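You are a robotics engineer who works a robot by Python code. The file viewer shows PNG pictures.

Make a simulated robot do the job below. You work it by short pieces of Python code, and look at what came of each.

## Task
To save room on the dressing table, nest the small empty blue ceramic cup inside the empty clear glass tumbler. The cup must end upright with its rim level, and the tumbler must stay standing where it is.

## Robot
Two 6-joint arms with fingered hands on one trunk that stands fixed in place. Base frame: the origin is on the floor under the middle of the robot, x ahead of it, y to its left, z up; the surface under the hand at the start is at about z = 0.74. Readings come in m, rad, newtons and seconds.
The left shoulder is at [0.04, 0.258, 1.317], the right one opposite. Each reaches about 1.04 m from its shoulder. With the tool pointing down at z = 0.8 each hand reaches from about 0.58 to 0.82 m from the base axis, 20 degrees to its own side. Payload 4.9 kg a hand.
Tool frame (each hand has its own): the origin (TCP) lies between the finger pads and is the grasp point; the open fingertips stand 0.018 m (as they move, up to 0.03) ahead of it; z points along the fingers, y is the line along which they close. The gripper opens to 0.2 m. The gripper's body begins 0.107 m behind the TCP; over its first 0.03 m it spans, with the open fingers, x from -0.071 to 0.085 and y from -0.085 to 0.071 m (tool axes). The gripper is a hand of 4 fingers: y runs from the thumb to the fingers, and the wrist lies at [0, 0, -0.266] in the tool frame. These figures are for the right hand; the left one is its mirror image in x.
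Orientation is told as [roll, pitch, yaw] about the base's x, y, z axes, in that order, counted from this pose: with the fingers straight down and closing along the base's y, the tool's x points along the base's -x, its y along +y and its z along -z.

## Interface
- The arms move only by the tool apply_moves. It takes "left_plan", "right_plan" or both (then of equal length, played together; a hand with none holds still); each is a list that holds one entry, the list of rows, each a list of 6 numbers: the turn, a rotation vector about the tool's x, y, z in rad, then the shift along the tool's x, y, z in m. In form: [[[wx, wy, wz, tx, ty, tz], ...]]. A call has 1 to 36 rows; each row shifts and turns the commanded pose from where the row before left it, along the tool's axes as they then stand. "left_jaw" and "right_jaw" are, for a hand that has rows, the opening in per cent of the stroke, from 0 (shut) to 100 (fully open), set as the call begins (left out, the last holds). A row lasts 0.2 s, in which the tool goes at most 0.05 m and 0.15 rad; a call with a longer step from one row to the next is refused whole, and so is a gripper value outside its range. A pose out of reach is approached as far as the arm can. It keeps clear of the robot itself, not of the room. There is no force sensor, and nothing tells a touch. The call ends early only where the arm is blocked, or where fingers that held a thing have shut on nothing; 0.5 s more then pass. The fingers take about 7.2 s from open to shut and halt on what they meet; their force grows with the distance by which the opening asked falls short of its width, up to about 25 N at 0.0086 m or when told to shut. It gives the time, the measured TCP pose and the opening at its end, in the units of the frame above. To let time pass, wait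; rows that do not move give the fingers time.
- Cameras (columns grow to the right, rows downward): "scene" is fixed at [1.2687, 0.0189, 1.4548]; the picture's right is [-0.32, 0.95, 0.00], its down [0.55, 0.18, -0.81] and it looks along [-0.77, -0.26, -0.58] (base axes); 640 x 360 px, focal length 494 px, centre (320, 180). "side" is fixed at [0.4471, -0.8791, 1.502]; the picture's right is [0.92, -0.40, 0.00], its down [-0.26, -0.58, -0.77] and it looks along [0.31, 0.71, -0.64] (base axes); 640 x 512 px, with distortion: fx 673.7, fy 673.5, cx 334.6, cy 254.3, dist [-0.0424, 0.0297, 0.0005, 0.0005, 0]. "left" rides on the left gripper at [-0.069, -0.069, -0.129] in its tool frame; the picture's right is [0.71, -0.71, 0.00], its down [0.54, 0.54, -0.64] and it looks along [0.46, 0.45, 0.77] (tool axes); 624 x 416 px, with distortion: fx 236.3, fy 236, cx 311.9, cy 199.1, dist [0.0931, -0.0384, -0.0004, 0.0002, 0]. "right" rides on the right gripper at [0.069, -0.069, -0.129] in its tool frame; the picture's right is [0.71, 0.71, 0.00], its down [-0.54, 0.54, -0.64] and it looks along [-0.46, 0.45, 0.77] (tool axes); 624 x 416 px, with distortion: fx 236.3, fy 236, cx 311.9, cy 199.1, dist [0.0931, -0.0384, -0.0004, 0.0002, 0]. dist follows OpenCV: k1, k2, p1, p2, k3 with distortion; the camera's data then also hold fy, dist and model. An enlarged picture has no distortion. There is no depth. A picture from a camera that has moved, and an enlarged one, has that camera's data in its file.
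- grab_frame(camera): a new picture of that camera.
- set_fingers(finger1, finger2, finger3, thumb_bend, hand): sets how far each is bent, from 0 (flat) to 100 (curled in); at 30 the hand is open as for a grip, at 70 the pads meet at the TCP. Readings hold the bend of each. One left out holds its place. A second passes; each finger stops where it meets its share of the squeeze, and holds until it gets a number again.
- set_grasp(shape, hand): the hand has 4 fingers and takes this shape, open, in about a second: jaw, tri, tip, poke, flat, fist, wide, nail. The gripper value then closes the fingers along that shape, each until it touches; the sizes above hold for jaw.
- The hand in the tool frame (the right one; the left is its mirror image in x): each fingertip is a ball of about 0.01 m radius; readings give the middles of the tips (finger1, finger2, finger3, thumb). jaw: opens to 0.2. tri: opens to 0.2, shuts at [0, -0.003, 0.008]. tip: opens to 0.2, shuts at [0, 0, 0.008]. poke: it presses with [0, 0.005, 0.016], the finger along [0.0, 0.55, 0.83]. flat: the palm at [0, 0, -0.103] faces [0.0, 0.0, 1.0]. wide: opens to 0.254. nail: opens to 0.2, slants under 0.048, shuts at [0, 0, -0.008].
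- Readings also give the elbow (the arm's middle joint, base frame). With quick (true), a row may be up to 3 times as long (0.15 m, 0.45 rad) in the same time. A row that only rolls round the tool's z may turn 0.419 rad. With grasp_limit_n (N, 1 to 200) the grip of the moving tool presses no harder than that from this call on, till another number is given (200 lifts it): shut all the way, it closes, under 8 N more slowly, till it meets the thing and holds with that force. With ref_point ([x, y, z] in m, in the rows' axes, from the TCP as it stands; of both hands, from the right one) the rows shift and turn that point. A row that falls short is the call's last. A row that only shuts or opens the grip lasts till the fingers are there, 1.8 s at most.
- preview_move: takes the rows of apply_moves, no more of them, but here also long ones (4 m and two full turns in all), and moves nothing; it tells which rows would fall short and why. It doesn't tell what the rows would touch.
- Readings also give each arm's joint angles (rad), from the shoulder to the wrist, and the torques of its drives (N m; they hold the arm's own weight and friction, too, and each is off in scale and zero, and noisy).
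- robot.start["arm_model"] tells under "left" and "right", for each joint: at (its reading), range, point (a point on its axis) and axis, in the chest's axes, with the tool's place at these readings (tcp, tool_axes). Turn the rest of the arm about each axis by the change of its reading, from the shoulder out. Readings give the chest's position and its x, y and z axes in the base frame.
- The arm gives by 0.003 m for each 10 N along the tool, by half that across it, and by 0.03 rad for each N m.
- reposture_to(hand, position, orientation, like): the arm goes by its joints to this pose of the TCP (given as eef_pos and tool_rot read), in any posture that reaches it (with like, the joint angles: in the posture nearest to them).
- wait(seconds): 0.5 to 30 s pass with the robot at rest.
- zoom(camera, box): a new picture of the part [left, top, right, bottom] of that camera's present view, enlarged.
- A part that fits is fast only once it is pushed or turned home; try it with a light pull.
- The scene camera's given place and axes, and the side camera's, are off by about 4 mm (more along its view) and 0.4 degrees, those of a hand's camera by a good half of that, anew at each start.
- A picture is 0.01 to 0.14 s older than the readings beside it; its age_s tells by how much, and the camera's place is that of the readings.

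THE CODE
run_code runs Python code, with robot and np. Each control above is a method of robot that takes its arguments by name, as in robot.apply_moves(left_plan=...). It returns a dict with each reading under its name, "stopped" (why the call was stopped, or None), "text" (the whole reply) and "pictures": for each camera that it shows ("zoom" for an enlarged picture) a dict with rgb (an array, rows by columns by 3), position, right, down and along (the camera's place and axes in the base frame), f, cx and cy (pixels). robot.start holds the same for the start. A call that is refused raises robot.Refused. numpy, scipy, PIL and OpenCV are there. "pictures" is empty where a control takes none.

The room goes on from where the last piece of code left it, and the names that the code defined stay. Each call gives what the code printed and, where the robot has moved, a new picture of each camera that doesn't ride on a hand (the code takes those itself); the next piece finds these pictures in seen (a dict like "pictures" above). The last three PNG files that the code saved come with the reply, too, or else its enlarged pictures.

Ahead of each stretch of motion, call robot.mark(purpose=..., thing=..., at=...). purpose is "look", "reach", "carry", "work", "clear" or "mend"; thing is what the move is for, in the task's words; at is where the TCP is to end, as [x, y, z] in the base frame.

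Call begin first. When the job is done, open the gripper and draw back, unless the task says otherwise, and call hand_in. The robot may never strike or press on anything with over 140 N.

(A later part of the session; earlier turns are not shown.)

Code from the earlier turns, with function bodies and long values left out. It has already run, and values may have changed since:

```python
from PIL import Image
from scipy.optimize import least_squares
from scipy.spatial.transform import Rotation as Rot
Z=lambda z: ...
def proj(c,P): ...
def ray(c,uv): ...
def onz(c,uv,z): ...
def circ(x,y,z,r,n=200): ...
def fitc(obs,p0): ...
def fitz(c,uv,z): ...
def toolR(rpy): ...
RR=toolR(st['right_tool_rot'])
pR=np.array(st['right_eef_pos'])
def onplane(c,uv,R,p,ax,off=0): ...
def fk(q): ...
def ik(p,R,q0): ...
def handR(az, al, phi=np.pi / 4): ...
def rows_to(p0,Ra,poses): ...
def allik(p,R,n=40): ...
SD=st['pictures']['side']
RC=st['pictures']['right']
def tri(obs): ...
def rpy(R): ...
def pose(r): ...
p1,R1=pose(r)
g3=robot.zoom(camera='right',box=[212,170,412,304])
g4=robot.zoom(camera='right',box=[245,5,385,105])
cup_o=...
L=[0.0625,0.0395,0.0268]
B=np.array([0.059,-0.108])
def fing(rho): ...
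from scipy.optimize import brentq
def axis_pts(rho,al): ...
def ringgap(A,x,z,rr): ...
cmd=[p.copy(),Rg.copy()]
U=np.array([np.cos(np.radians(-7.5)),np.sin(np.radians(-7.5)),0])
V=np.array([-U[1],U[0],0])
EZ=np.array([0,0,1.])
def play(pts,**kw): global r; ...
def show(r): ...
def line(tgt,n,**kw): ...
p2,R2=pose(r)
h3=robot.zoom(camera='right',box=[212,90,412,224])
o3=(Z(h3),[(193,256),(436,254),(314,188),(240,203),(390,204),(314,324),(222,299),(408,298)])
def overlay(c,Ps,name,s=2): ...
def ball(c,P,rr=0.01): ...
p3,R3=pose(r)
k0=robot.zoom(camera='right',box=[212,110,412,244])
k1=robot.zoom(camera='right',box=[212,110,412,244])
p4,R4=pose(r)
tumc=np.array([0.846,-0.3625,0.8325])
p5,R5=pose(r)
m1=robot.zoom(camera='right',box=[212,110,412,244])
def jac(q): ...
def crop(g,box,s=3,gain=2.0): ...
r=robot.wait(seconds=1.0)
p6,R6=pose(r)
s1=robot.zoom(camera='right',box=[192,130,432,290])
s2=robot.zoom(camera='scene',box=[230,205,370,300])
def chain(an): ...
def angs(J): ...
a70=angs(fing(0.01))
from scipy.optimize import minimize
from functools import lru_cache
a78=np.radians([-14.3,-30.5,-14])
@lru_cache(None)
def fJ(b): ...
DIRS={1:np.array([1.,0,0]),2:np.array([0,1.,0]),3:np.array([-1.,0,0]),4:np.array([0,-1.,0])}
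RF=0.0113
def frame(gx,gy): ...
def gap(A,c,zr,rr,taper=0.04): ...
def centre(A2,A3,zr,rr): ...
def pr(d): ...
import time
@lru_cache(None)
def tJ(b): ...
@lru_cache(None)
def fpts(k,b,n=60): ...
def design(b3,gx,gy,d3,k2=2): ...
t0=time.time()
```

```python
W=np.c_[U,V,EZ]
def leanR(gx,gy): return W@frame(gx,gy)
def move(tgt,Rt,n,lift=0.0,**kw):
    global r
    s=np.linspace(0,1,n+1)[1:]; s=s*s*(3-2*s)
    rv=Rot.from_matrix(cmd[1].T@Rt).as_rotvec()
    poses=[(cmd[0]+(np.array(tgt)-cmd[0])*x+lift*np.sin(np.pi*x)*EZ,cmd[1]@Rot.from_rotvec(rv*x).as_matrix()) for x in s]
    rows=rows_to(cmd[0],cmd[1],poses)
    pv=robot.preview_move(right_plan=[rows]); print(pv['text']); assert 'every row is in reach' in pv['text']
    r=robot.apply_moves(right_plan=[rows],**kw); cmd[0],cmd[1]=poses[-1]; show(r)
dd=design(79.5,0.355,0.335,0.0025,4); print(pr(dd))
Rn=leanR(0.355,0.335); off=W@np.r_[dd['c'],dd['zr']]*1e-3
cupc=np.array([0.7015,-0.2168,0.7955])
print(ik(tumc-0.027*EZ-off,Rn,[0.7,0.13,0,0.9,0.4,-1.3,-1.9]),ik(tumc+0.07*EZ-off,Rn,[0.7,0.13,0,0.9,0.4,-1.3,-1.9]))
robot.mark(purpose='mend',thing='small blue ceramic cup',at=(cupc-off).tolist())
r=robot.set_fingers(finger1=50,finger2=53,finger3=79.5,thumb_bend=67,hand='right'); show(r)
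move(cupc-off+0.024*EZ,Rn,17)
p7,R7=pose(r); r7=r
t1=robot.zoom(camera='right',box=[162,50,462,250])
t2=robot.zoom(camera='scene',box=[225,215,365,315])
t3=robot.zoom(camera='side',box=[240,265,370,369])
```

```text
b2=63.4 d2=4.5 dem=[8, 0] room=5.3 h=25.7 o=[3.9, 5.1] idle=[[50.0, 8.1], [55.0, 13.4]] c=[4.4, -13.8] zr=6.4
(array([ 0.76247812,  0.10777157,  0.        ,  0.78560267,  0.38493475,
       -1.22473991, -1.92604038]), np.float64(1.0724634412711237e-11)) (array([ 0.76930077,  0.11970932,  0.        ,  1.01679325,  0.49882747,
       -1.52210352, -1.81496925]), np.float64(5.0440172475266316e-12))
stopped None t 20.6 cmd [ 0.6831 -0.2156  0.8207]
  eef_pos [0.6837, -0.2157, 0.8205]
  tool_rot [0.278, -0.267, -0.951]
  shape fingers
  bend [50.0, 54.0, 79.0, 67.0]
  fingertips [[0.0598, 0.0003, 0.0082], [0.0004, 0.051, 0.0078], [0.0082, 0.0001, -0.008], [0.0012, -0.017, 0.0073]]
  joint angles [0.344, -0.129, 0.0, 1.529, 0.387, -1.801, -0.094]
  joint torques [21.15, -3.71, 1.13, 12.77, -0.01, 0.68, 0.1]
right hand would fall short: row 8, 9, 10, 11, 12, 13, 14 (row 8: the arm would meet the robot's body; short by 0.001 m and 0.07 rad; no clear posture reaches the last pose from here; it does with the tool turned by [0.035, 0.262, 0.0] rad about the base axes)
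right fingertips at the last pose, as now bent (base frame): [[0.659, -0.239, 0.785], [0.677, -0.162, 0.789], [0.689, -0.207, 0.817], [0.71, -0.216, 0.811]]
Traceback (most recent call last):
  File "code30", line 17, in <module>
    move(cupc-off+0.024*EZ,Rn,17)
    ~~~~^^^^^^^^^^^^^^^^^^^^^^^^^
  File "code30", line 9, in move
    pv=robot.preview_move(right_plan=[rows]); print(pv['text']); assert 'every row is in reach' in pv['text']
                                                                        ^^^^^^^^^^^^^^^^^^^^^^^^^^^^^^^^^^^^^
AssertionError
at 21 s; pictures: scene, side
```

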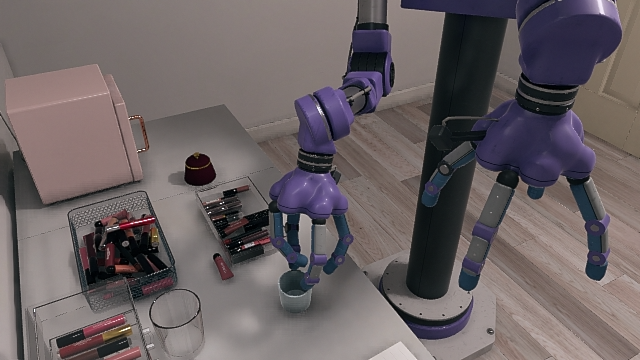

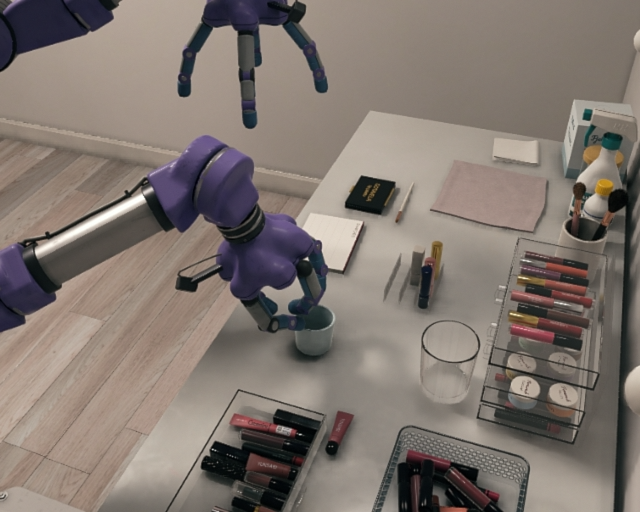

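```python
p7,R7=pose(r); r7=r
t1=robot.zoom(camera='right',box=[162,50,462,250])
t2=robot.zoom(camera='scene',box=[225,215,365,320])
t3=robot.zoom(camera='side',box=[240,265,370,369])
print(p7+np.array(r['right_fingertips'])@R7.T)
print(ik(cupc-off+0.024*EZ,Rn,r['right_joint angles']))
```

```text
[[ 0.65345725 -0.16894882  0.79719607]
 [ 0.72414279 -0.18426058  0.82665986]
 [ 0.67621364 -0.20882311  0.82578326]
 [ 0.67314254 -0.22559931  0.80891235]]
(array([ 0.29527454, -0.17369396,  0.        ,  1.53210913,  0.22532382,
       -1.57689836, -1.72359419]), np.float64(1.3739999223325501e-13))
at 21 s; pictures: 071_zoom.png, 072_zoom.png, 073_zoom.png
```

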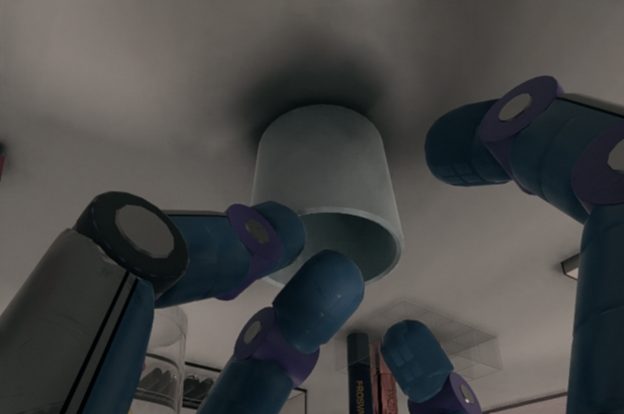

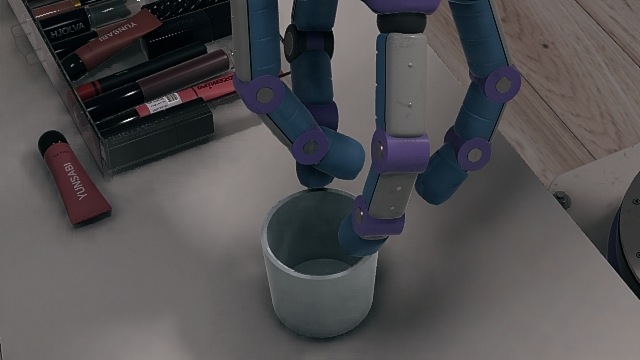

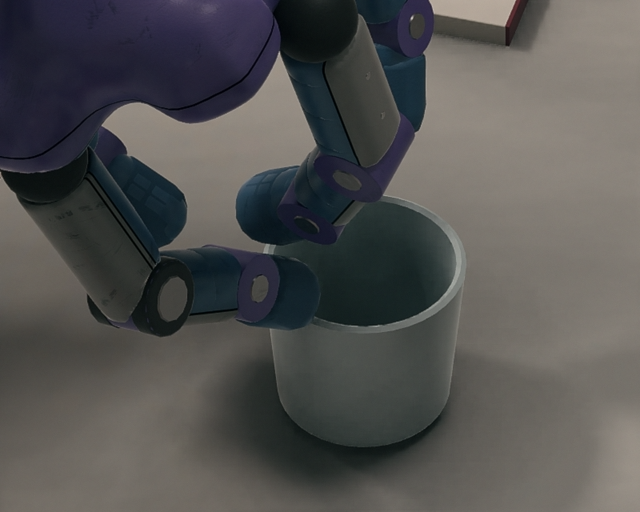

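```python
ca=fitz(Z(t3),[(263,258),(466,260),(365,333),(390,196),(440,216),(440,308)],0.7955); cb=fitz(*cup_o[1],0.7955); print(ca,ca-cb)
ca2=fitz(Z(t2),[(261,234),(379,232),(320,281),(300,191),(279,267),(361,267)],0.7955); cb2=fitz(*cup_o[0],0.7955); print(ca2,ca2-cb2)
print('thumb',onplane(Z(t1),[(137,233),(257,231)],R7,p7,0,0.0115).round(4),onplane(Z(t3),[(173,298),(259,288)],R7,p7,0,-0.0115).round(4),tJ(67).round(4))
def WW(az):
    a=np.radians(az); return np.array([[np.cos(a),-np.sin(a),0],[np.sin(a),np.cos(a),0],[0,0,1]])
cupc=np.array([0.6971,-0.2167,0.7955]); cupc[:2]+=((ca-cb)[:2]+(ca2-cb2)[:2])/2; print(cupc)
for az in (0,5,10,15):
    W=WW(az); Rn=leanR(0.355,0.335); off=W@np.r_[dd['c'],dd['zr']]*1e-3
    ps=[cupc+0.024*EZ,cupc,cupc+0.105*EZ,tumc+0.068*EZ,tumc-0.03*EZ]
    print(az,[ik(q-off,Rn,[0.5,0,0,1.2,0.4,-1.3,-1.9])[0].round(2).tolist() for q in (ps[1],ps[4])])
    print(robot.preview_move(right_plan=[rows_to(cmd[0],cmd[1],[(q-off,Rn) for q in ps])])['text'])
```

```text
[ 0.70364641 -0.21727657  0.03008286] [ 0.00819827  0.00436809 -0.00066917]
[ 0.70807936 -0.21484931  0.03115524] [0.00796868 0.00329534 0.00039977]
thumb [[ 0.0115 -0.0574 -0.0496]
 [ 0.0115 -0.0307 -0.0181]] [[-0.0115 -0.0582 -0.0433]
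 [-0.0115 -0.0331 -0.0132]] [[ 0.0563 -0.0456]
 [ 0.0314 -0.0149]
 [ 0.0175  0.008 ]]
[ 0.70518348 -0.21286829  0.7955    ]
0 [[0.29, -0.14, 0.0, 1.49, 0.3, -1.5, -1.88], [0.76, 0.13, 0.0, 0.78, 0.49, -1.22, -2.1]]
every row is in reach
right fingertips at the last pose, as now bent (base frame): [[0.807, -0.39, 0.768], [0.814, -0.311, 0.772], [0.832, -0.354, 0.8], [0.856, -0.361, 0.795]]
5 [[0.28, -0.11, 0.0, 1.5, 0.37, -1.51, -1.97], [0.76, 0.15, 0.0, 0.77, 0.56, -1.22, -2.22]]
every row is in reach
right fingertips at the last pose, as now bent (base frame): [[0.81, -0.393, 0.768], [0.81, -0.314, 0.772], [0.832, -0.355, 0.8], [0.855, -0.36, 0.795]]
10 [[0.28, -0.08, 0.0, 1.5, 0.45, -1.52, -2.05], [0.77, 0.17, 0.0, 0.76, 0.62, -1.23, -2.33]]
every row is in reach
right fingertips at the last pose, as now bent (base frame): [[0.813, -0.396, 0.768], [0.806, -0.317, 0.772], [0.831, -0.357, 0.8], [0.855, -0.359, 0.795]]
15 [[0.29, -0.06, 0.0, 1.5, 0.52, -1.53, -2.14], [0.78, 0.18, 0.0, 0.73, 0.69, -1.24, -2.44]]
every row is in reach
right fingertips at the last pose, as now bent (base frame): [[0.816, -0.399, 0.768], [0.802, -0.321, 0.772], [0.831, -0.358, 0.8], [0.855, -0.358, 0.795]]
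at 21 s; pictures: scene, side
```

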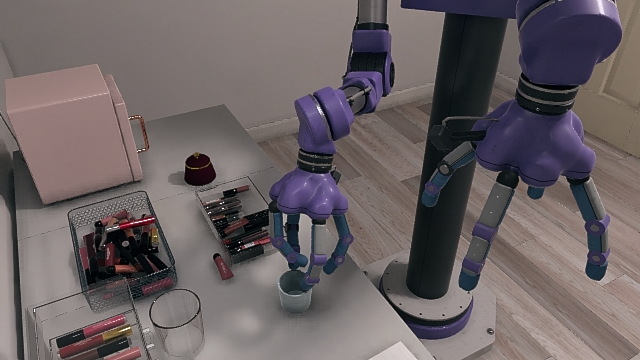

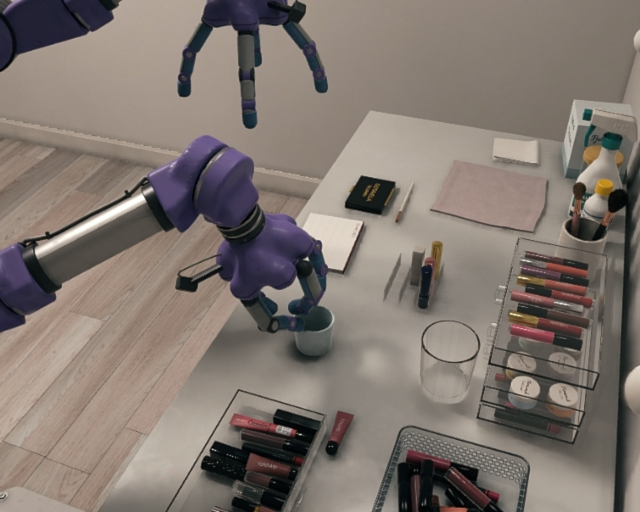

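```python
W=WW(5); Rn=leanR(0.355,0.335); off=W@np.r_[dd['c'],dd['zr']]*1e-3
def cyl_clear(P,c,rr):
    dr=np.linalg.norm(P[:,:2]-c[:2],axis=1)-rr; dz=P[:,2]-c[2]
    return np.hypot(np.maximum(dr,0),np.maximum(dz,0)).min()-RF
bends={1:50,2:53,3:79.5,4:67}
tgt=cupc-off+0.022*EZ; rv=Rot.from_matrix(cmd[1].T@Rn).as_rotvec(); print(np.linalg.norm(rv))
worst=1
for x in np.linspace(0,1,11):
    pp=cmd[0]+(tgt-cmd[0])*x+0.008*np.sin(np.pi*x)*EZ; Rr=cmd[1]@Rot.from_rotvec(rv*x).as_matrix()
    cl=[cyl_clear(pp+fpts(k,b_)@Rr.T,cupc,0.031) for k,b_ in bends.items()]; worst=min(worst,min(cl))
    print(round(x,1),(np.array(cl)*1e3).round(1))
assert worst>0.001
robot.mark(purpose='mend',thing='small blue ceramic cup',at=(cupc-off).tolist())
move(tgt,Rn,19,lift=0.008)
p8,R8=pose(r); r8=r
u1=robot.zoom(camera='right',box=[212,90,452,250])
u2=robot.zoom(camera='scene',box=[225,220,365,320])
u3=robot.zoom(camera='side',box=[245,265,375,369])
```

```text
1.7442656428117285
0.0 [26.3 20.7 19.1  2.4]
0.1 [27.  21.3 20.   4.2]
0.2 [26.8 22.  20.8  6.3]
0.3 [25.9 22.6 21.1  8.2]
0.4 [24.2 22.8 21.   9.5]
0.5 [21.9 22.6 20.2 10.2]
0.6 [19.  22.1 18.7 10.1]
0.7 [15.7 21.3 16.7  9.2]
0.8 [12.2 20.6 14.1  7.7]
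0.9 [ 8.6 20.  11.2  5.6]
1.0 [ 5.  18.7  8.2  3.2]
every row is in reach
right fingertips at the last pose, as now bent (base frame): [[0.669, -0.243, 0.783], [0.669, -0.164, 0.787], [0.691, -0.206, 0.815], [0.714, -0.21, 0.81]]
stopped None t 25.3 cmd [ 0.6996 -0.1995  0.8111]
  eef_pos [0.7, -0.1996, 0.8114]
  tool_rot [-0.366, -0.365, 0.911]
  shape fingers
  bend [50.0, 53.0, 79.0, 67.0]
  fingertips [[0.0598, 0.0003, 0.0082], [-0.0001, 0.0529, 0.0079], [0.0082, 0.0001, -0.008], [0.0003, -0.0171, 0.0079]]
  joint angles [0.29, -0.113, 0.0, 1.543, 0.396, -1.58, -1.943]
  joint torques [20.21, -3.1, 0.7, 13.0, 0.01, 0.82, 0.04]
at 25 s; pictures: scene, side, 081_zoom.png, 082_zoom.png, 083_zoom.png
```

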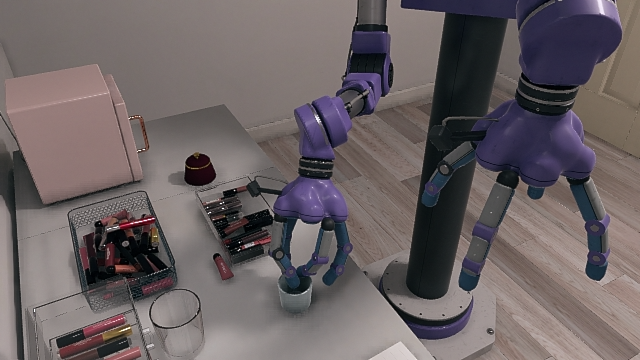

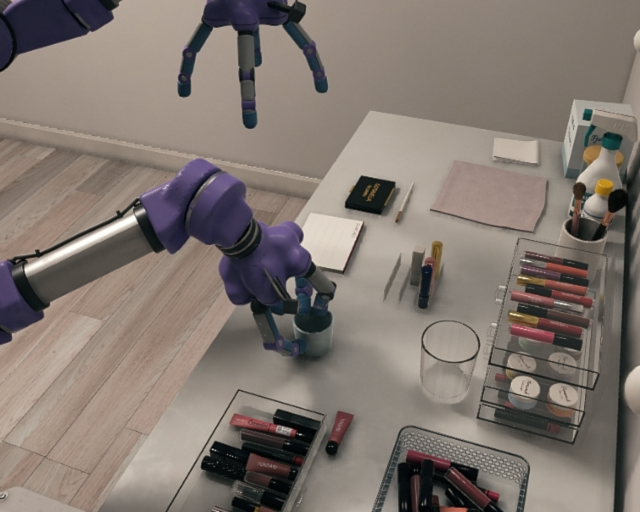

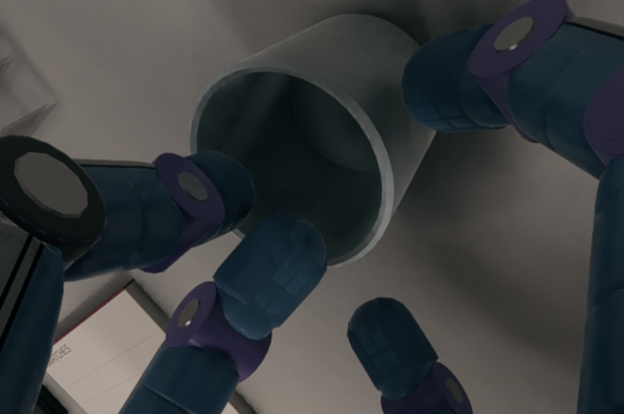

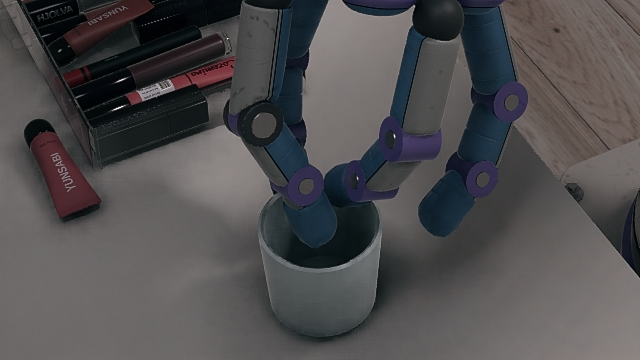

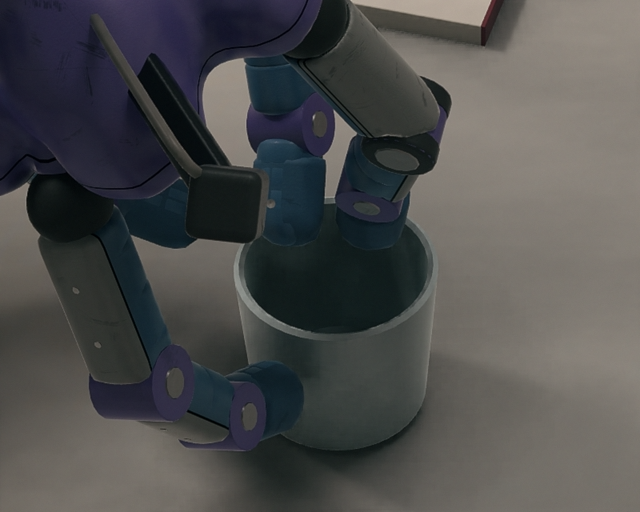

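```python
hs=[(Z(g3),p1,R1),(Z(h3),p2,R2),(Z(k0),p3,R3),(Z(k1),p4,R4),(Z(m1),p5,R5),(Z(s1),p6,R6),(Z(u1),p8,R8),(RC,pR,RR)]
mount={k:np.mean([Rr.T@(c_[k]-(pp if k=='position' else 0)) for c_,pp,Rr in hs],0) for k in ('position','right','down','along')}
print(mount)
def hc(c,pp,Rr):
    c=dict(c); Q=Rot.from_rotvec(-5/737*mount['down']+8.5/737*mount['right']).as_matrix()
    c['position']=pp+Rr@mount['position']
    for k in ('right','down','along'): c[k]=Rr@Q@mount[k]
    return c
cu=hc(Z(u1),p8,R8)
uv=[(190,135),(256,67),(394,195),(340,265),(340,93),(210,87),(378,240),(375,130)]
for z in (0.793,0.7955,0.798): print(z,fitz(cu,uv,z).round(4), fitz(hc(Z(h3),p2,R2),o3[1],z).round(4), fitz(hc(Z(g4),p1,R1),cup_o[3][1],z).round(4))
ca=fitz(Z(u3),[(234,267),(438,267),(335,341),(328,198),(260,315),(410,317)],0.7955); print(ca,ca-cb)
ca2=fitz(Z(u2),[(258,225),(383,223),(320,272),(277,258),(365,256)],0.7955); print(ca2,ca2-cb2)
tips=p8+np.array(r['right_fingertips'])@R8.T; print(tips)
overlay(cu,[circ(*cupc,0.031,80)]+[ball(cu,t) for t in tips],'a.png')
for nm,uv1,uv2,i in (('thumb',(316,225),(371,216),3),('f3',(346,186),(290,211),2)):
    print(nm,tri([(Z(u2),uv1),(Z(u3),uv2)])-tips[i])
print('cup',tri([(Z(u2),(320.5,225)),(Z(u3),(336,269))]))
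```

```text
{'position': array([ 0.07039161, -0.06960142, -0.13032146]), 'right': array([ 0.70698873,  0.7072299 , -0.00098128]), 'down': array([-0.54196185,  0.54085949, -0.64328135]), 'along': array([-0.45439347,  0.455299  ,  0.76561516])}
0.793 [ 0.7046 -0.2132  0.0305] [ 0.6968 -0.2169  0.0305] [ 0.6961 -0.218   0.031 ]
0.7955 [ 0.7034 -0.215   0.0299] [ 0.6931 -0.2164  0.0298] [ 0.6945 -0.2178  0.0307]
0.798 [ 0.7022 -0.2167  0.0293] [ 0.6894 -0.2159  0.0291] [ 0.6928 -0.2176  0.0303]
[ 0.70198308 -0.2190322   0.03035637] [ 0.00653495  0.00261245 -0.00039565]
[ 0.70601877 -0.21541776  0.03071901] [ 5.90808838e-03  2.72688862e-03 -3.64681455e-05]
[[ 0.66955606 -0.24317375  0.78280166]
 [ 0.66901853 -0.16356156  0.78686004]
 [ 0.69134234 -0.2059367   0.81541761]
 [ 0.71495324 -0.21098723  0.81011877]]
thumb [ 0.00124878 -0.0023051  -0.00423096]
f3 [ 0.00121045 -0.00065373 -0.00403526]
cup [ 0.7032325  -0.21635825  0.79145032]
at 25 s; pictures: a.png
```

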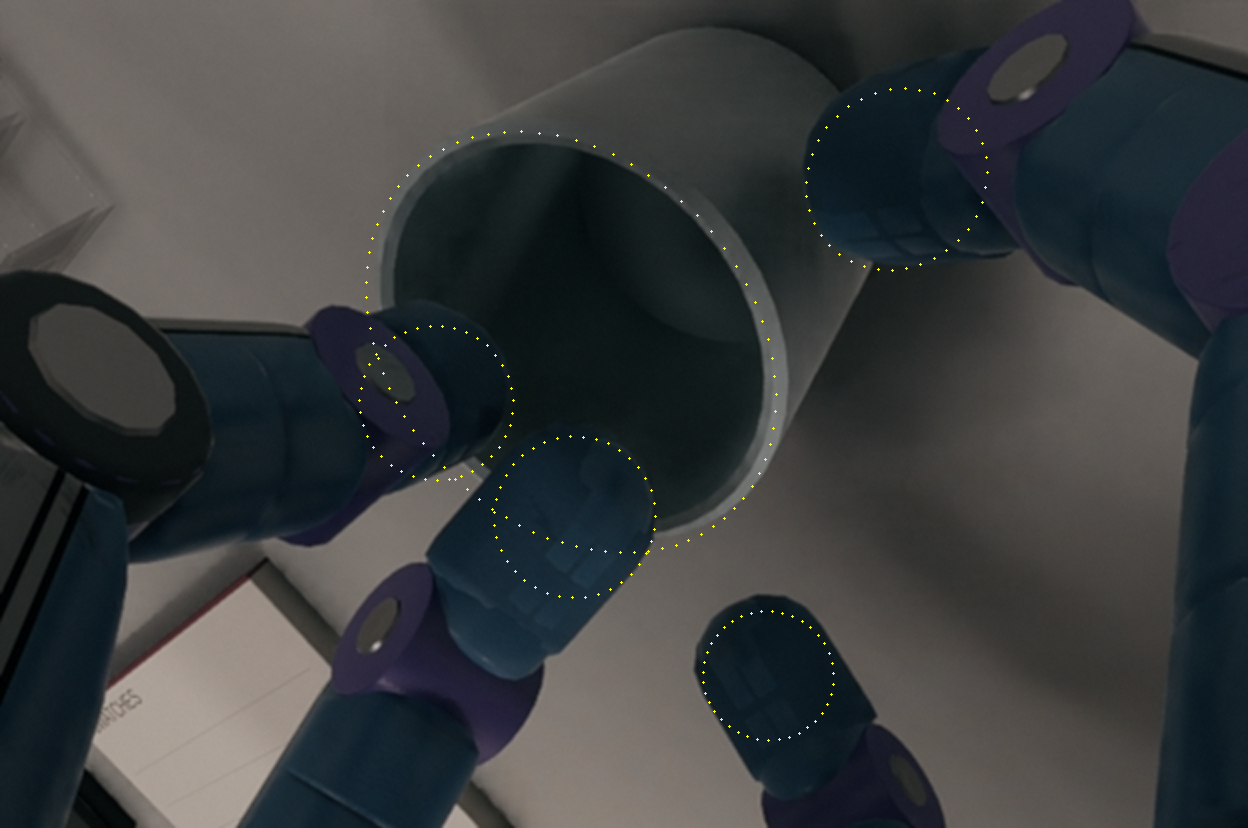

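```python
def hc(c,pp,Rr):
    c=dict(c); Q=Rot.from_rotvec(-4/737*mount['down']+5/737*mount['right']).as_matrix()
    c['position']=pp+Rr@mount['position']
    for k in ('right','down','along'): c[k]=Rr@Q@mount[k]
    return c
cupc=np.array([0.7035,-0.2142,0.795])
tgt=cupc-off+0.002*np.array([0.97,-0.2,0])-0.001*EZ
robot.mark(purpose='reach',thing='small blue ceramic cup',at=tgt.tolist())
line(tgt,5)
v0=robot.zoom(camera='right',box=[212,90,452,250])
r=robot.set_fingers(finger1=47,thumb_bend=62,hand='right'); show(r)
p9,R9=pose(r)
v1=robot.zoom(camera='right',box=[212,90,452,250])
v2=robot.zoom(camera='scene',box=[225,220,365,320])
v3=robot.zoom(camera='side',box=[245,275,375,379])
```

```text
stopped None t 26.7 cmd [ 0.6999 -0.2012  0.7876]
  eef_pos [0.7001, -0.2011, 0.7867]
  tool_rot [-0.366, -0.364, 0.91]
  shape fingers
  bend [50.0, 53.0, 79.0, 67.0]
  fingertips [[0.0598, 0.0003, 0.0082], [-0.0001, 0.0529, 0.0079], [0.0082, 0.0001, -0.008], [0.0003, -0.0171, 0.0079]]
  joint angles [0.281, -0.106, 0.0, 1.494, 0.374, -1.504, -1.969]
  joint torques [20.19, -2.37, 0.99, 13.32, 0.04, 0.92, -0.02]
stopped None t 28.0 cmd [ 0.6999 -0.2012  0.7876]
  eef_pos [0.7001, -0.2008, 0.7881]
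  tool_rot [-0.366, -0.364, 0.91]
  shape fingers
  bend [47.0, 53.0, 79.0, 62.0]
  fingertips [[0.0668, -0.0006, 0.0081], [-0.0001, 0.0529, 0.0079], [0.0082, 0.0001, -0.008], [0.0, -0.0295, 0.0073]]
  joint angles [0.283, -0.106, 0.0, 1.494, 0.375, -1.506, -1.967]
  joint torques [19.44, -2.86, 0.96, 12.19, 0.09, 0.72, 0.01]
at 28 s; pictures: scene, side, 088_zoom.png, 089_zoom.png, 090_zoom.png
```

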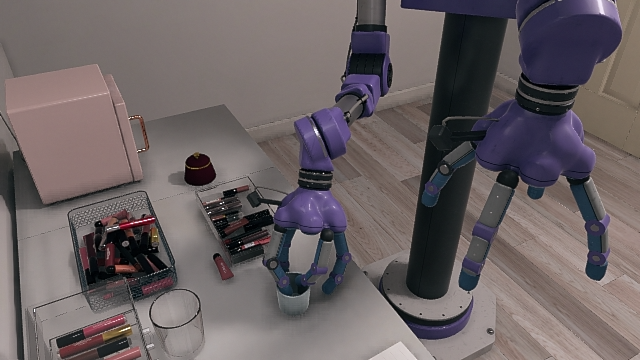

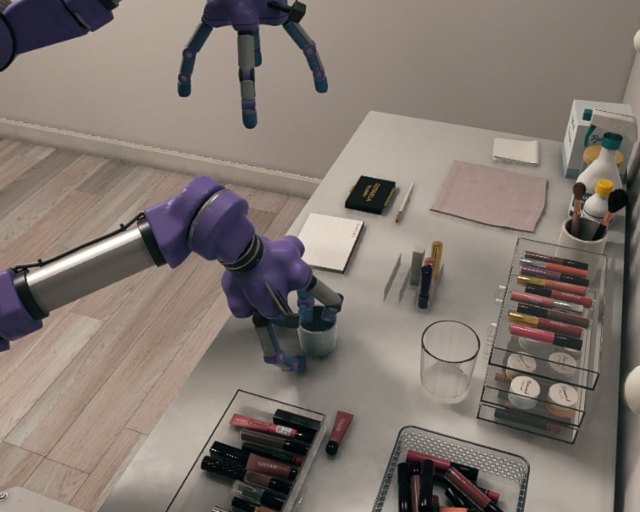

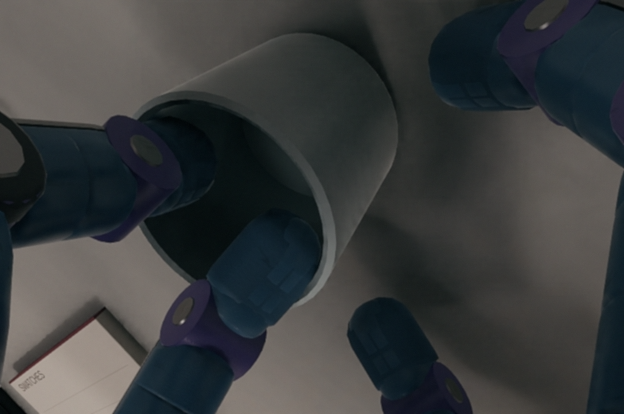

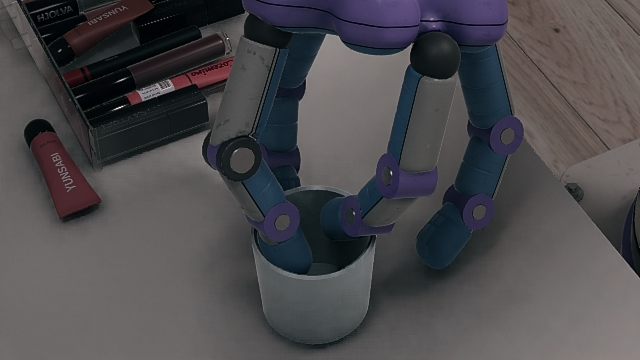

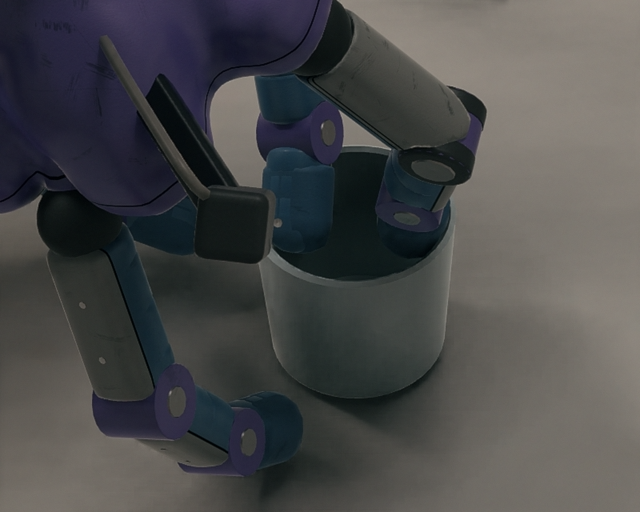

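```python
r=robot.set_fingers(thumb_bend=60.3,hand='right'); show(r)
p9,R9=pose(r)
w1=robot.zoom(camera='right',box=[212,90,452,250])
w2=robot.zoom(camera='scene',box=[225,220,365,320])
w3=robot.zoom(camera='side',box=[245,275,375,379])
```

```text
stopped None t 29.3 cmd [ 0.6999 -0.2012  0.7876]
  eef_pos [0.7002, -0.2014, 0.7881]
  tool_rot [-0.369, -0.365, 0.911]
  shape fingers
  bend [47.0, 53.0, 79.0, 64.0]
  fingertips [[0.0668, -0.0006, 0.0081], [-0.0001, 0.0529, 0.0079], [0.008, 0.0017, -0.0062], [-0.0001, -0.0295, 0.0094]]
  joint angles [0.281, -0.106, 0.0, 1.497, 0.374, -1.506, -1.967]
  joint torques [18.16, -3.66, 0.93, 10.45, 0.06, 0.19, 0.07]
at 29 s; pictures: scene, side, 093_zoom.png, 094_zoom.png, 095_zoom.png
```

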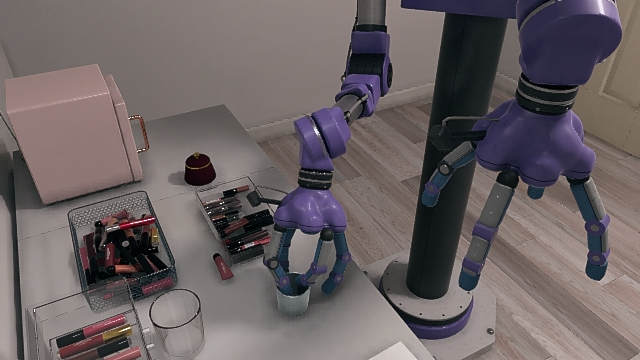

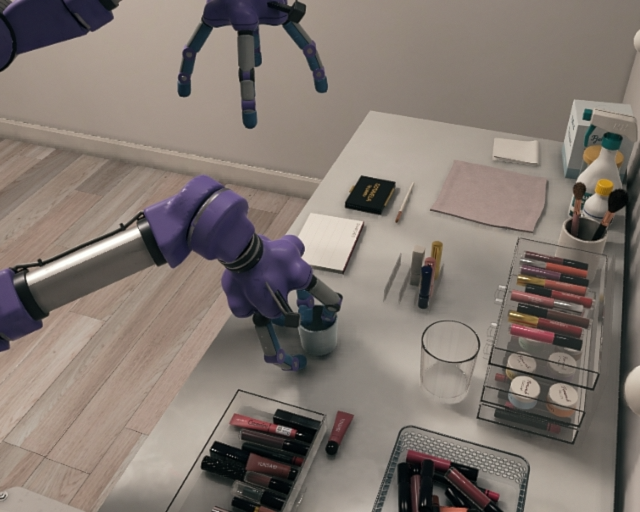

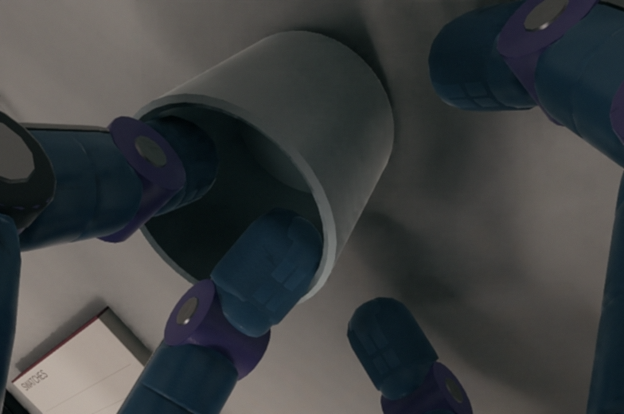

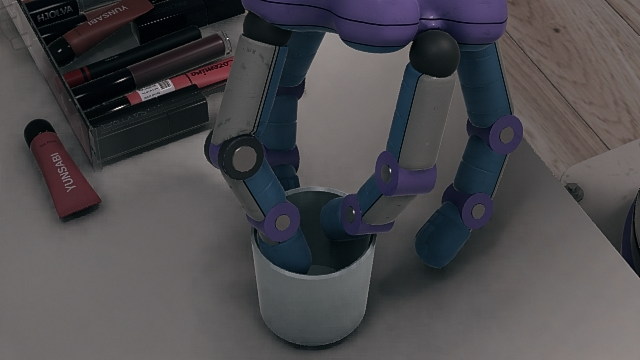

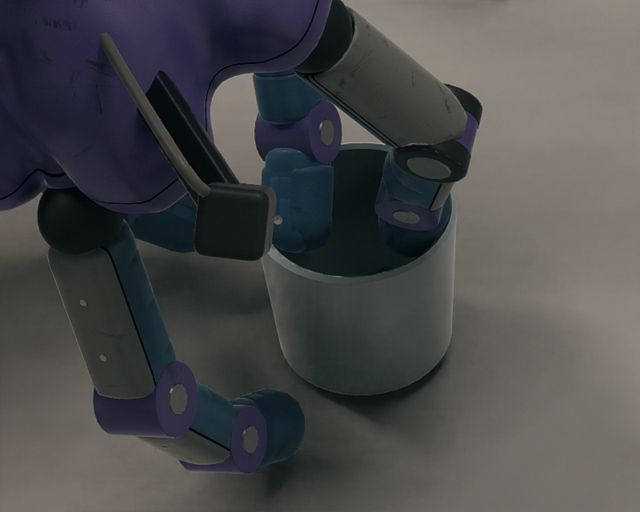

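```python
robot.mark(purpose='carry',thing='small blue ceramic cup',at=(tumc-0.026*EZ-off).tolist())
line(cmd[0]+0.012*EZ,4)
p10,R10=pose(r)
x1=robot.zoom(camera='right',box=[212,90,452,250])
x2=robot.zoom(camera='scene',box=[225,220,365,320])
x3=robot.zoom(camera='side',box=[245,275,375,379])
```

```text
stopped None t 30.4 cmd [ 0.6999 -0.2012  0.7996]
  eef_pos [0.6986, -0.2012, 0.8001]
  tool_rot [-0.368, -0.365, 0.91]
  shape fingers
  bend [47.0, 53.0, 79.0, 60.0]
  fingertips [[0.0668, -0.0006, 0.0081], [-0.0001, 0.0529, 0.0079], [0.0091, 0.001, -0.0095], [0.0, -0.0301, 0.0059]]
  joint angles [0.284, -0.108, 0.0, 1.52, 0.387, -1.543, -1.955]
  joint torques [21.16, -3.19, 0.77, 13.54, -0.15, 0.85, 0.1]
at 30 s; pictures: scene, side, 098_zoom.png, 099_zoom.png, 100_zoom.png
```

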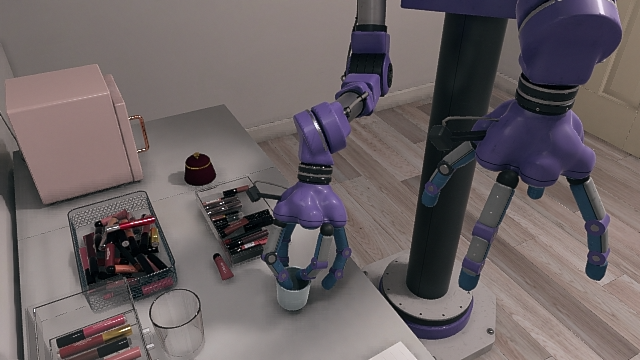

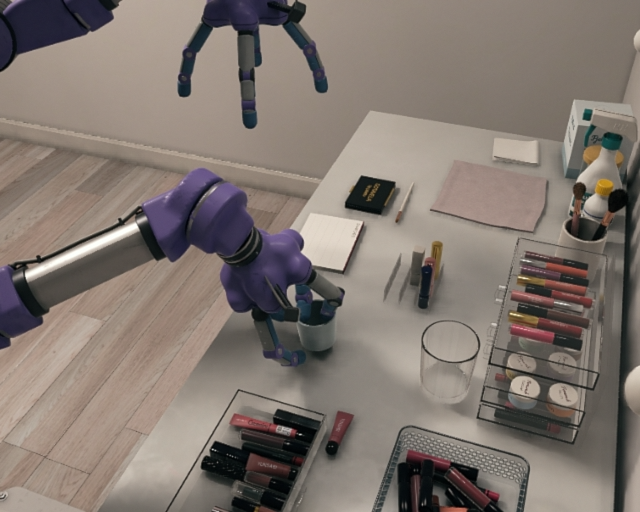

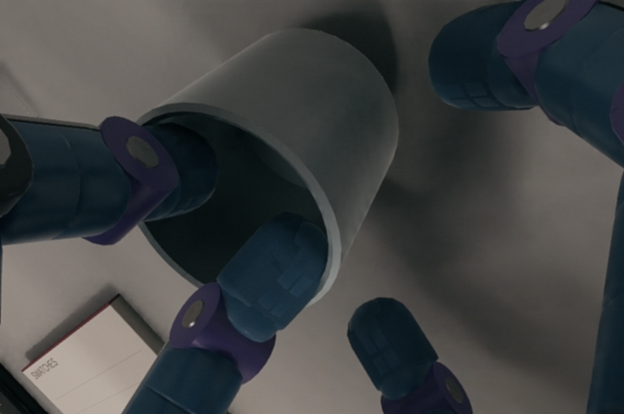

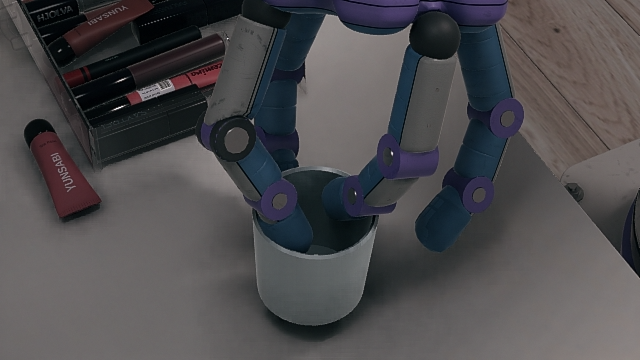

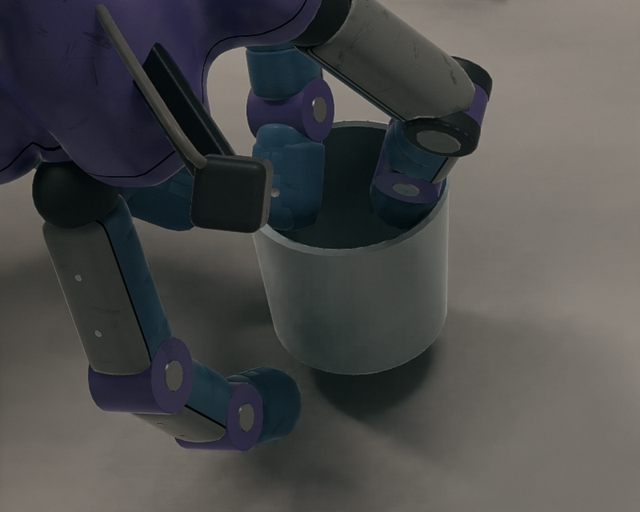

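```python
ims=[x1]
for i in range(3):
    r=robot.wait(seconds=0.6); print(r['time'],r['right_bend'],r['right_fingertips'][2:],r['right_joint torques'])
    ims.append(robot.zoom(camera='right',box=[212,90,452,250]))
cr=[crop(g,(0,0,450,380),1.3) for g in ims]
Image.fromarray(np.vstack([np.hstack(cr[:2]),np.hstack(cr[2:])])).save('a.png')
y2=robot.zoom(camera='scene',box=[240,255,346,315]); y3=robot.zoom(camera='side',box=[263,282,370,368])
Image.fromarray(crop(y2,(0,0,640,360),2,1.3)).save('b.png');Image.fromarray(crop(y3,(0,0,640,512),2,1.3)).save('c.png')
```

```text
31.0 [47.0, 53.0, 79.0, 60.0] [[0.0091, 0.001, -0.0095], [0.0, -0.0301, 0.0059]] [21.01, -2.2, 0.6, 13.42, 0.02, 0.95, 0.02]
31.6 [47.0, 53.0, 79.0, 60.0] [[0.0091, 0.001, -0.0095], [0.0, -0.0301, 0.0059]] [20.77, -3.06, 0.73, 13.18, -0.09, 0.87, 0.05]
32.2 [47.0, 53.0, 79.0, 60.0] [[0.0091, 0.001, -0.0095], [0.0, -0.0301, 0.0059]] [20.76, -3.08, 1.18, 13.24, 0.06, 0.97, 0.08]
at 32 s; pictures: scene, side, a.png, b.png, c.png
```

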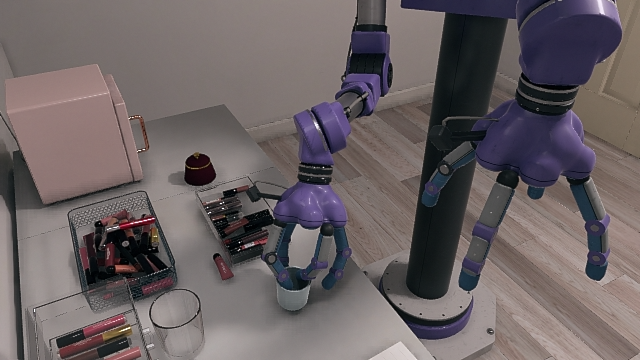

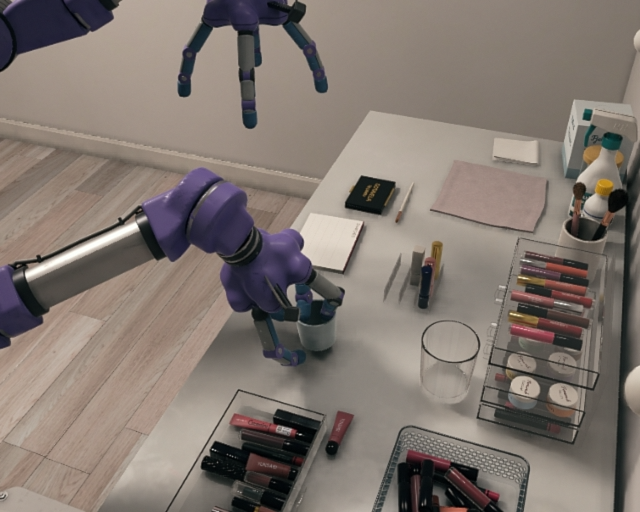

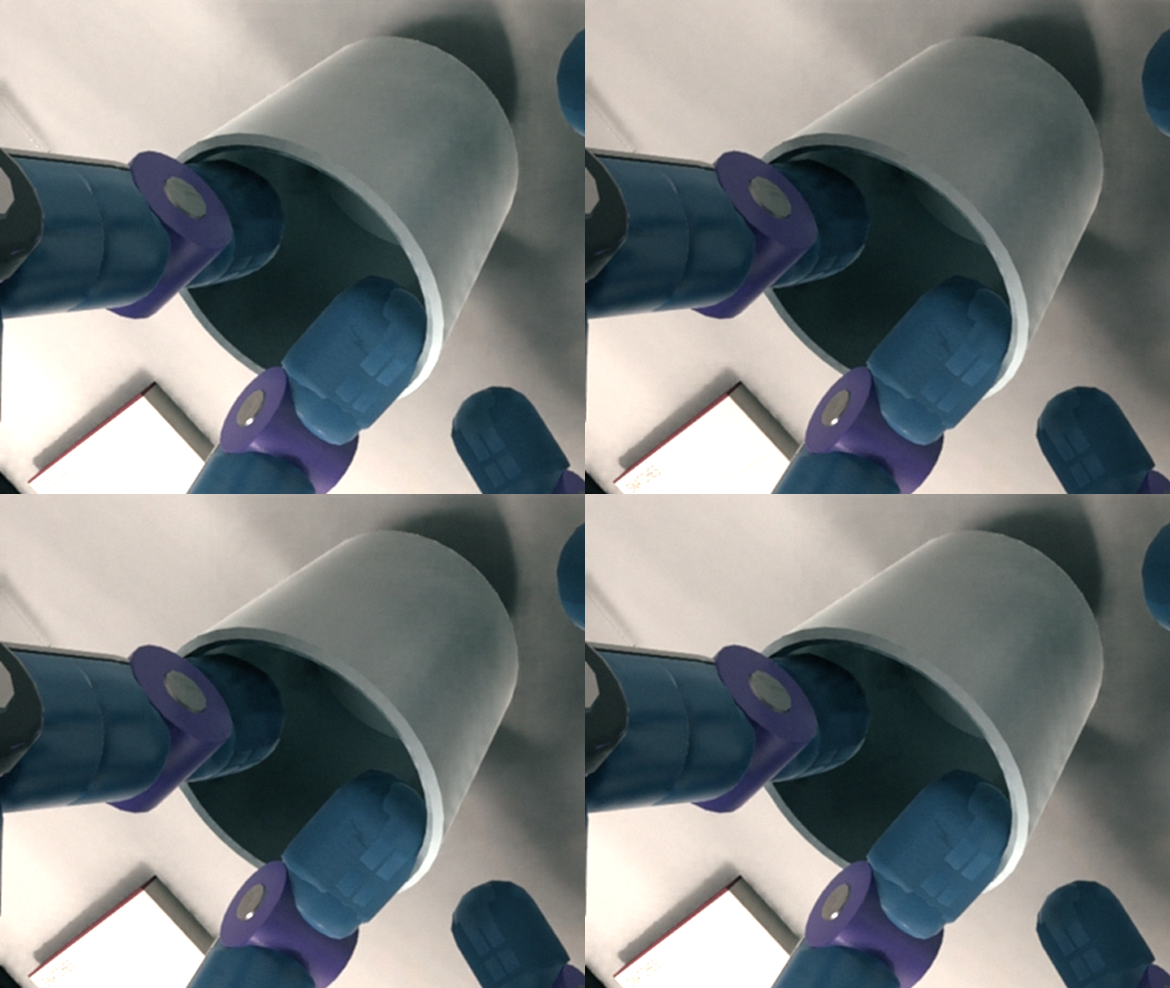

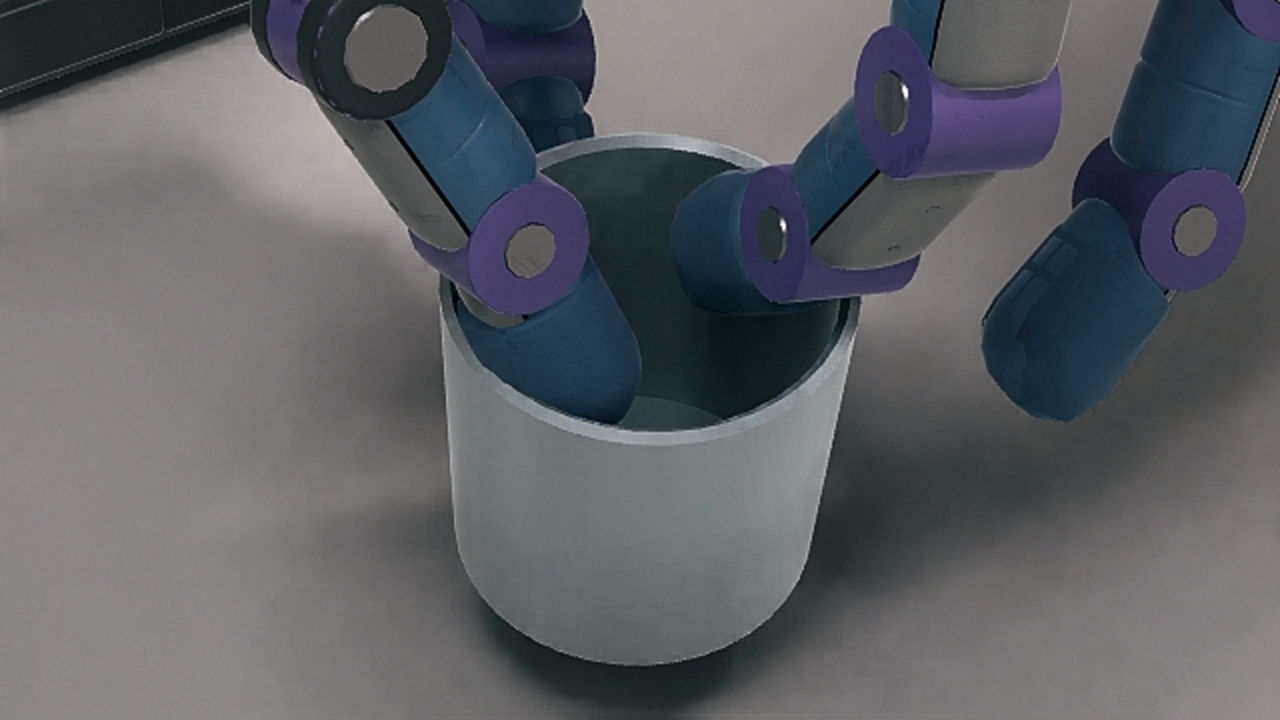

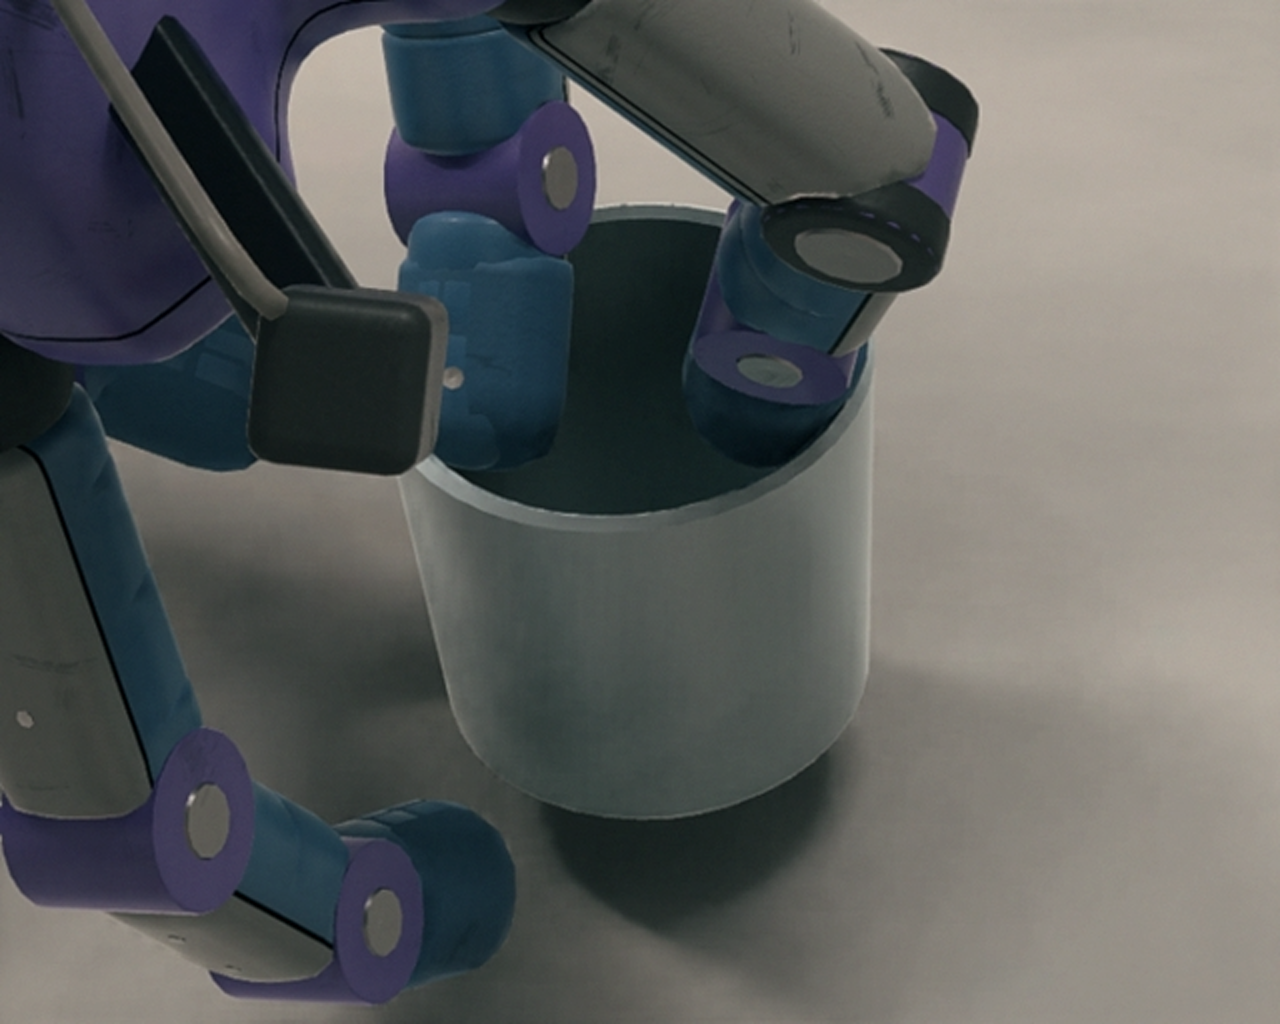

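```python
def ring(c,n,rr,N=360):
    e1=np.cross(n,[0.3,1,0.2]); e1/=np.linalg.norm(e1); e2=np.cross(n,e1); a=np.linspace(0,2*np.pi,N)
    return c+rr*(np.outer(np.cos(a),e1)+np.outer(np.sin(a),e2))
def planeres(cam,uv,c,n,rr):
    d=ray(cam,uv); t=((c-cam['position'])@n)/(d@n); P=cam['position']+t[:,None]*d
    return np.linalg.norm(P-c,axis=1)-rr
def fitcup(obs,c0):
    def res(x):
        n=np.r_[x[3:5],1]; n/=np.linalg.norm(n); out=[]
        for cam,rim,base,w in obs:
            out+= [w*planeres(cam,rim,x[:3],n,0.0307),w*planeres(cam,base,x[:3]-0.054*n,n,0.027)]
        return np.concatenate(out)
    s=least_squares(res,[*c0,0,0],x_scale=[1,1,1,20,20]); n=np.r_[s.x[3:5],1]; return s.x[:3],n/np.linalg.norm(n),np.abs(s.fun).max()
def fixcam(c,kind):
    c=dict(c); ref=cb if kind=='side' else cb2
    c['position']=c['position']+np.r_[np.array([0.6972,-0.2168])-ref[:2],0]; return c
rimh=np.array([(180,159),(210,139),(245,133),(320,153),(385,205),(428,270),(443,335),(430,377),(402,399),(205,323),(258,380)])/1.3
baseh=np.array([(395,37),(450,55),(500,107),(519,165)])/1.3
rims=np.array([(650,203),(875,380),(610,531),(450,490),(800,482)])/2; bases=np.array([(650,820),(540,799),(780,790)])/2
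rimc=np.array([(640,133),(439,290),(861,300),(655,446),(500,396),(800,405)])/2; basec=np.array([(640,666),(530,636),(750,632)])/2
cam=hc(Z(ims[-1]),p10,R10)
print(fitcup([(cam,rimh,baseh,1)],cupc))
print(fitcup([(fixcam(Z(y3),'side'),rims,bases,1),(fixcam(Z(y2),'scene'),rimc,basec,1)],cupc))
cc,cn,e=fitcup([(cam,rimh,baseh,1),(fixcam(Z(y3),'side'),rims,bases,1),(fixcam(Z(y2),'scene'),rimc,basec,1)],cupc); print(cc,cn,e)
cT=R10.T@(cc-p10); nT=R10.T@cn; print(cT,nT)
print('stand',onz(SD,[(383,300),(440,312),(395,280),(445,290)],0.741).round(3).tolist(), tri([(SD,(438,243)),(RC,(361,283))]))
overlay(cam,[ring(cc,cn,0.0307,80),ring(cc-0.054*cn,cn,0.027,80)],'a.png')
```

```text
(array([ 0.70633602, -0.21351998,  0.80690533]), array([-0.03298082,  0.05410697,  0.99799033]), np.float64(0.0015298122162706596))
(array([ 0.7076574 , -0.21444311,  0.80898815]), array([-0.00668129,  0.05370896,  0.99853428]), np.float64(0.0016503117254630315))
[ 0.7066778  -0.21418054  0.80816636] [-0.01381663  0.05246067  0.9985274 ] 0.0027096208490604255
[ 0.00206267 -0.01677392 -0.00363217] [-0.38719182 -0.29110675 -0.87483676]
stand [[0.843, -0.173, 0.741], [0.915, -0.235, 0.741], [0.884, -0.137, 0.741], [0.949, -0.192, 0.741]] [ 0.95596367 -0.14475628  0.80662178]
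at 32 s; pictures: a.png
```

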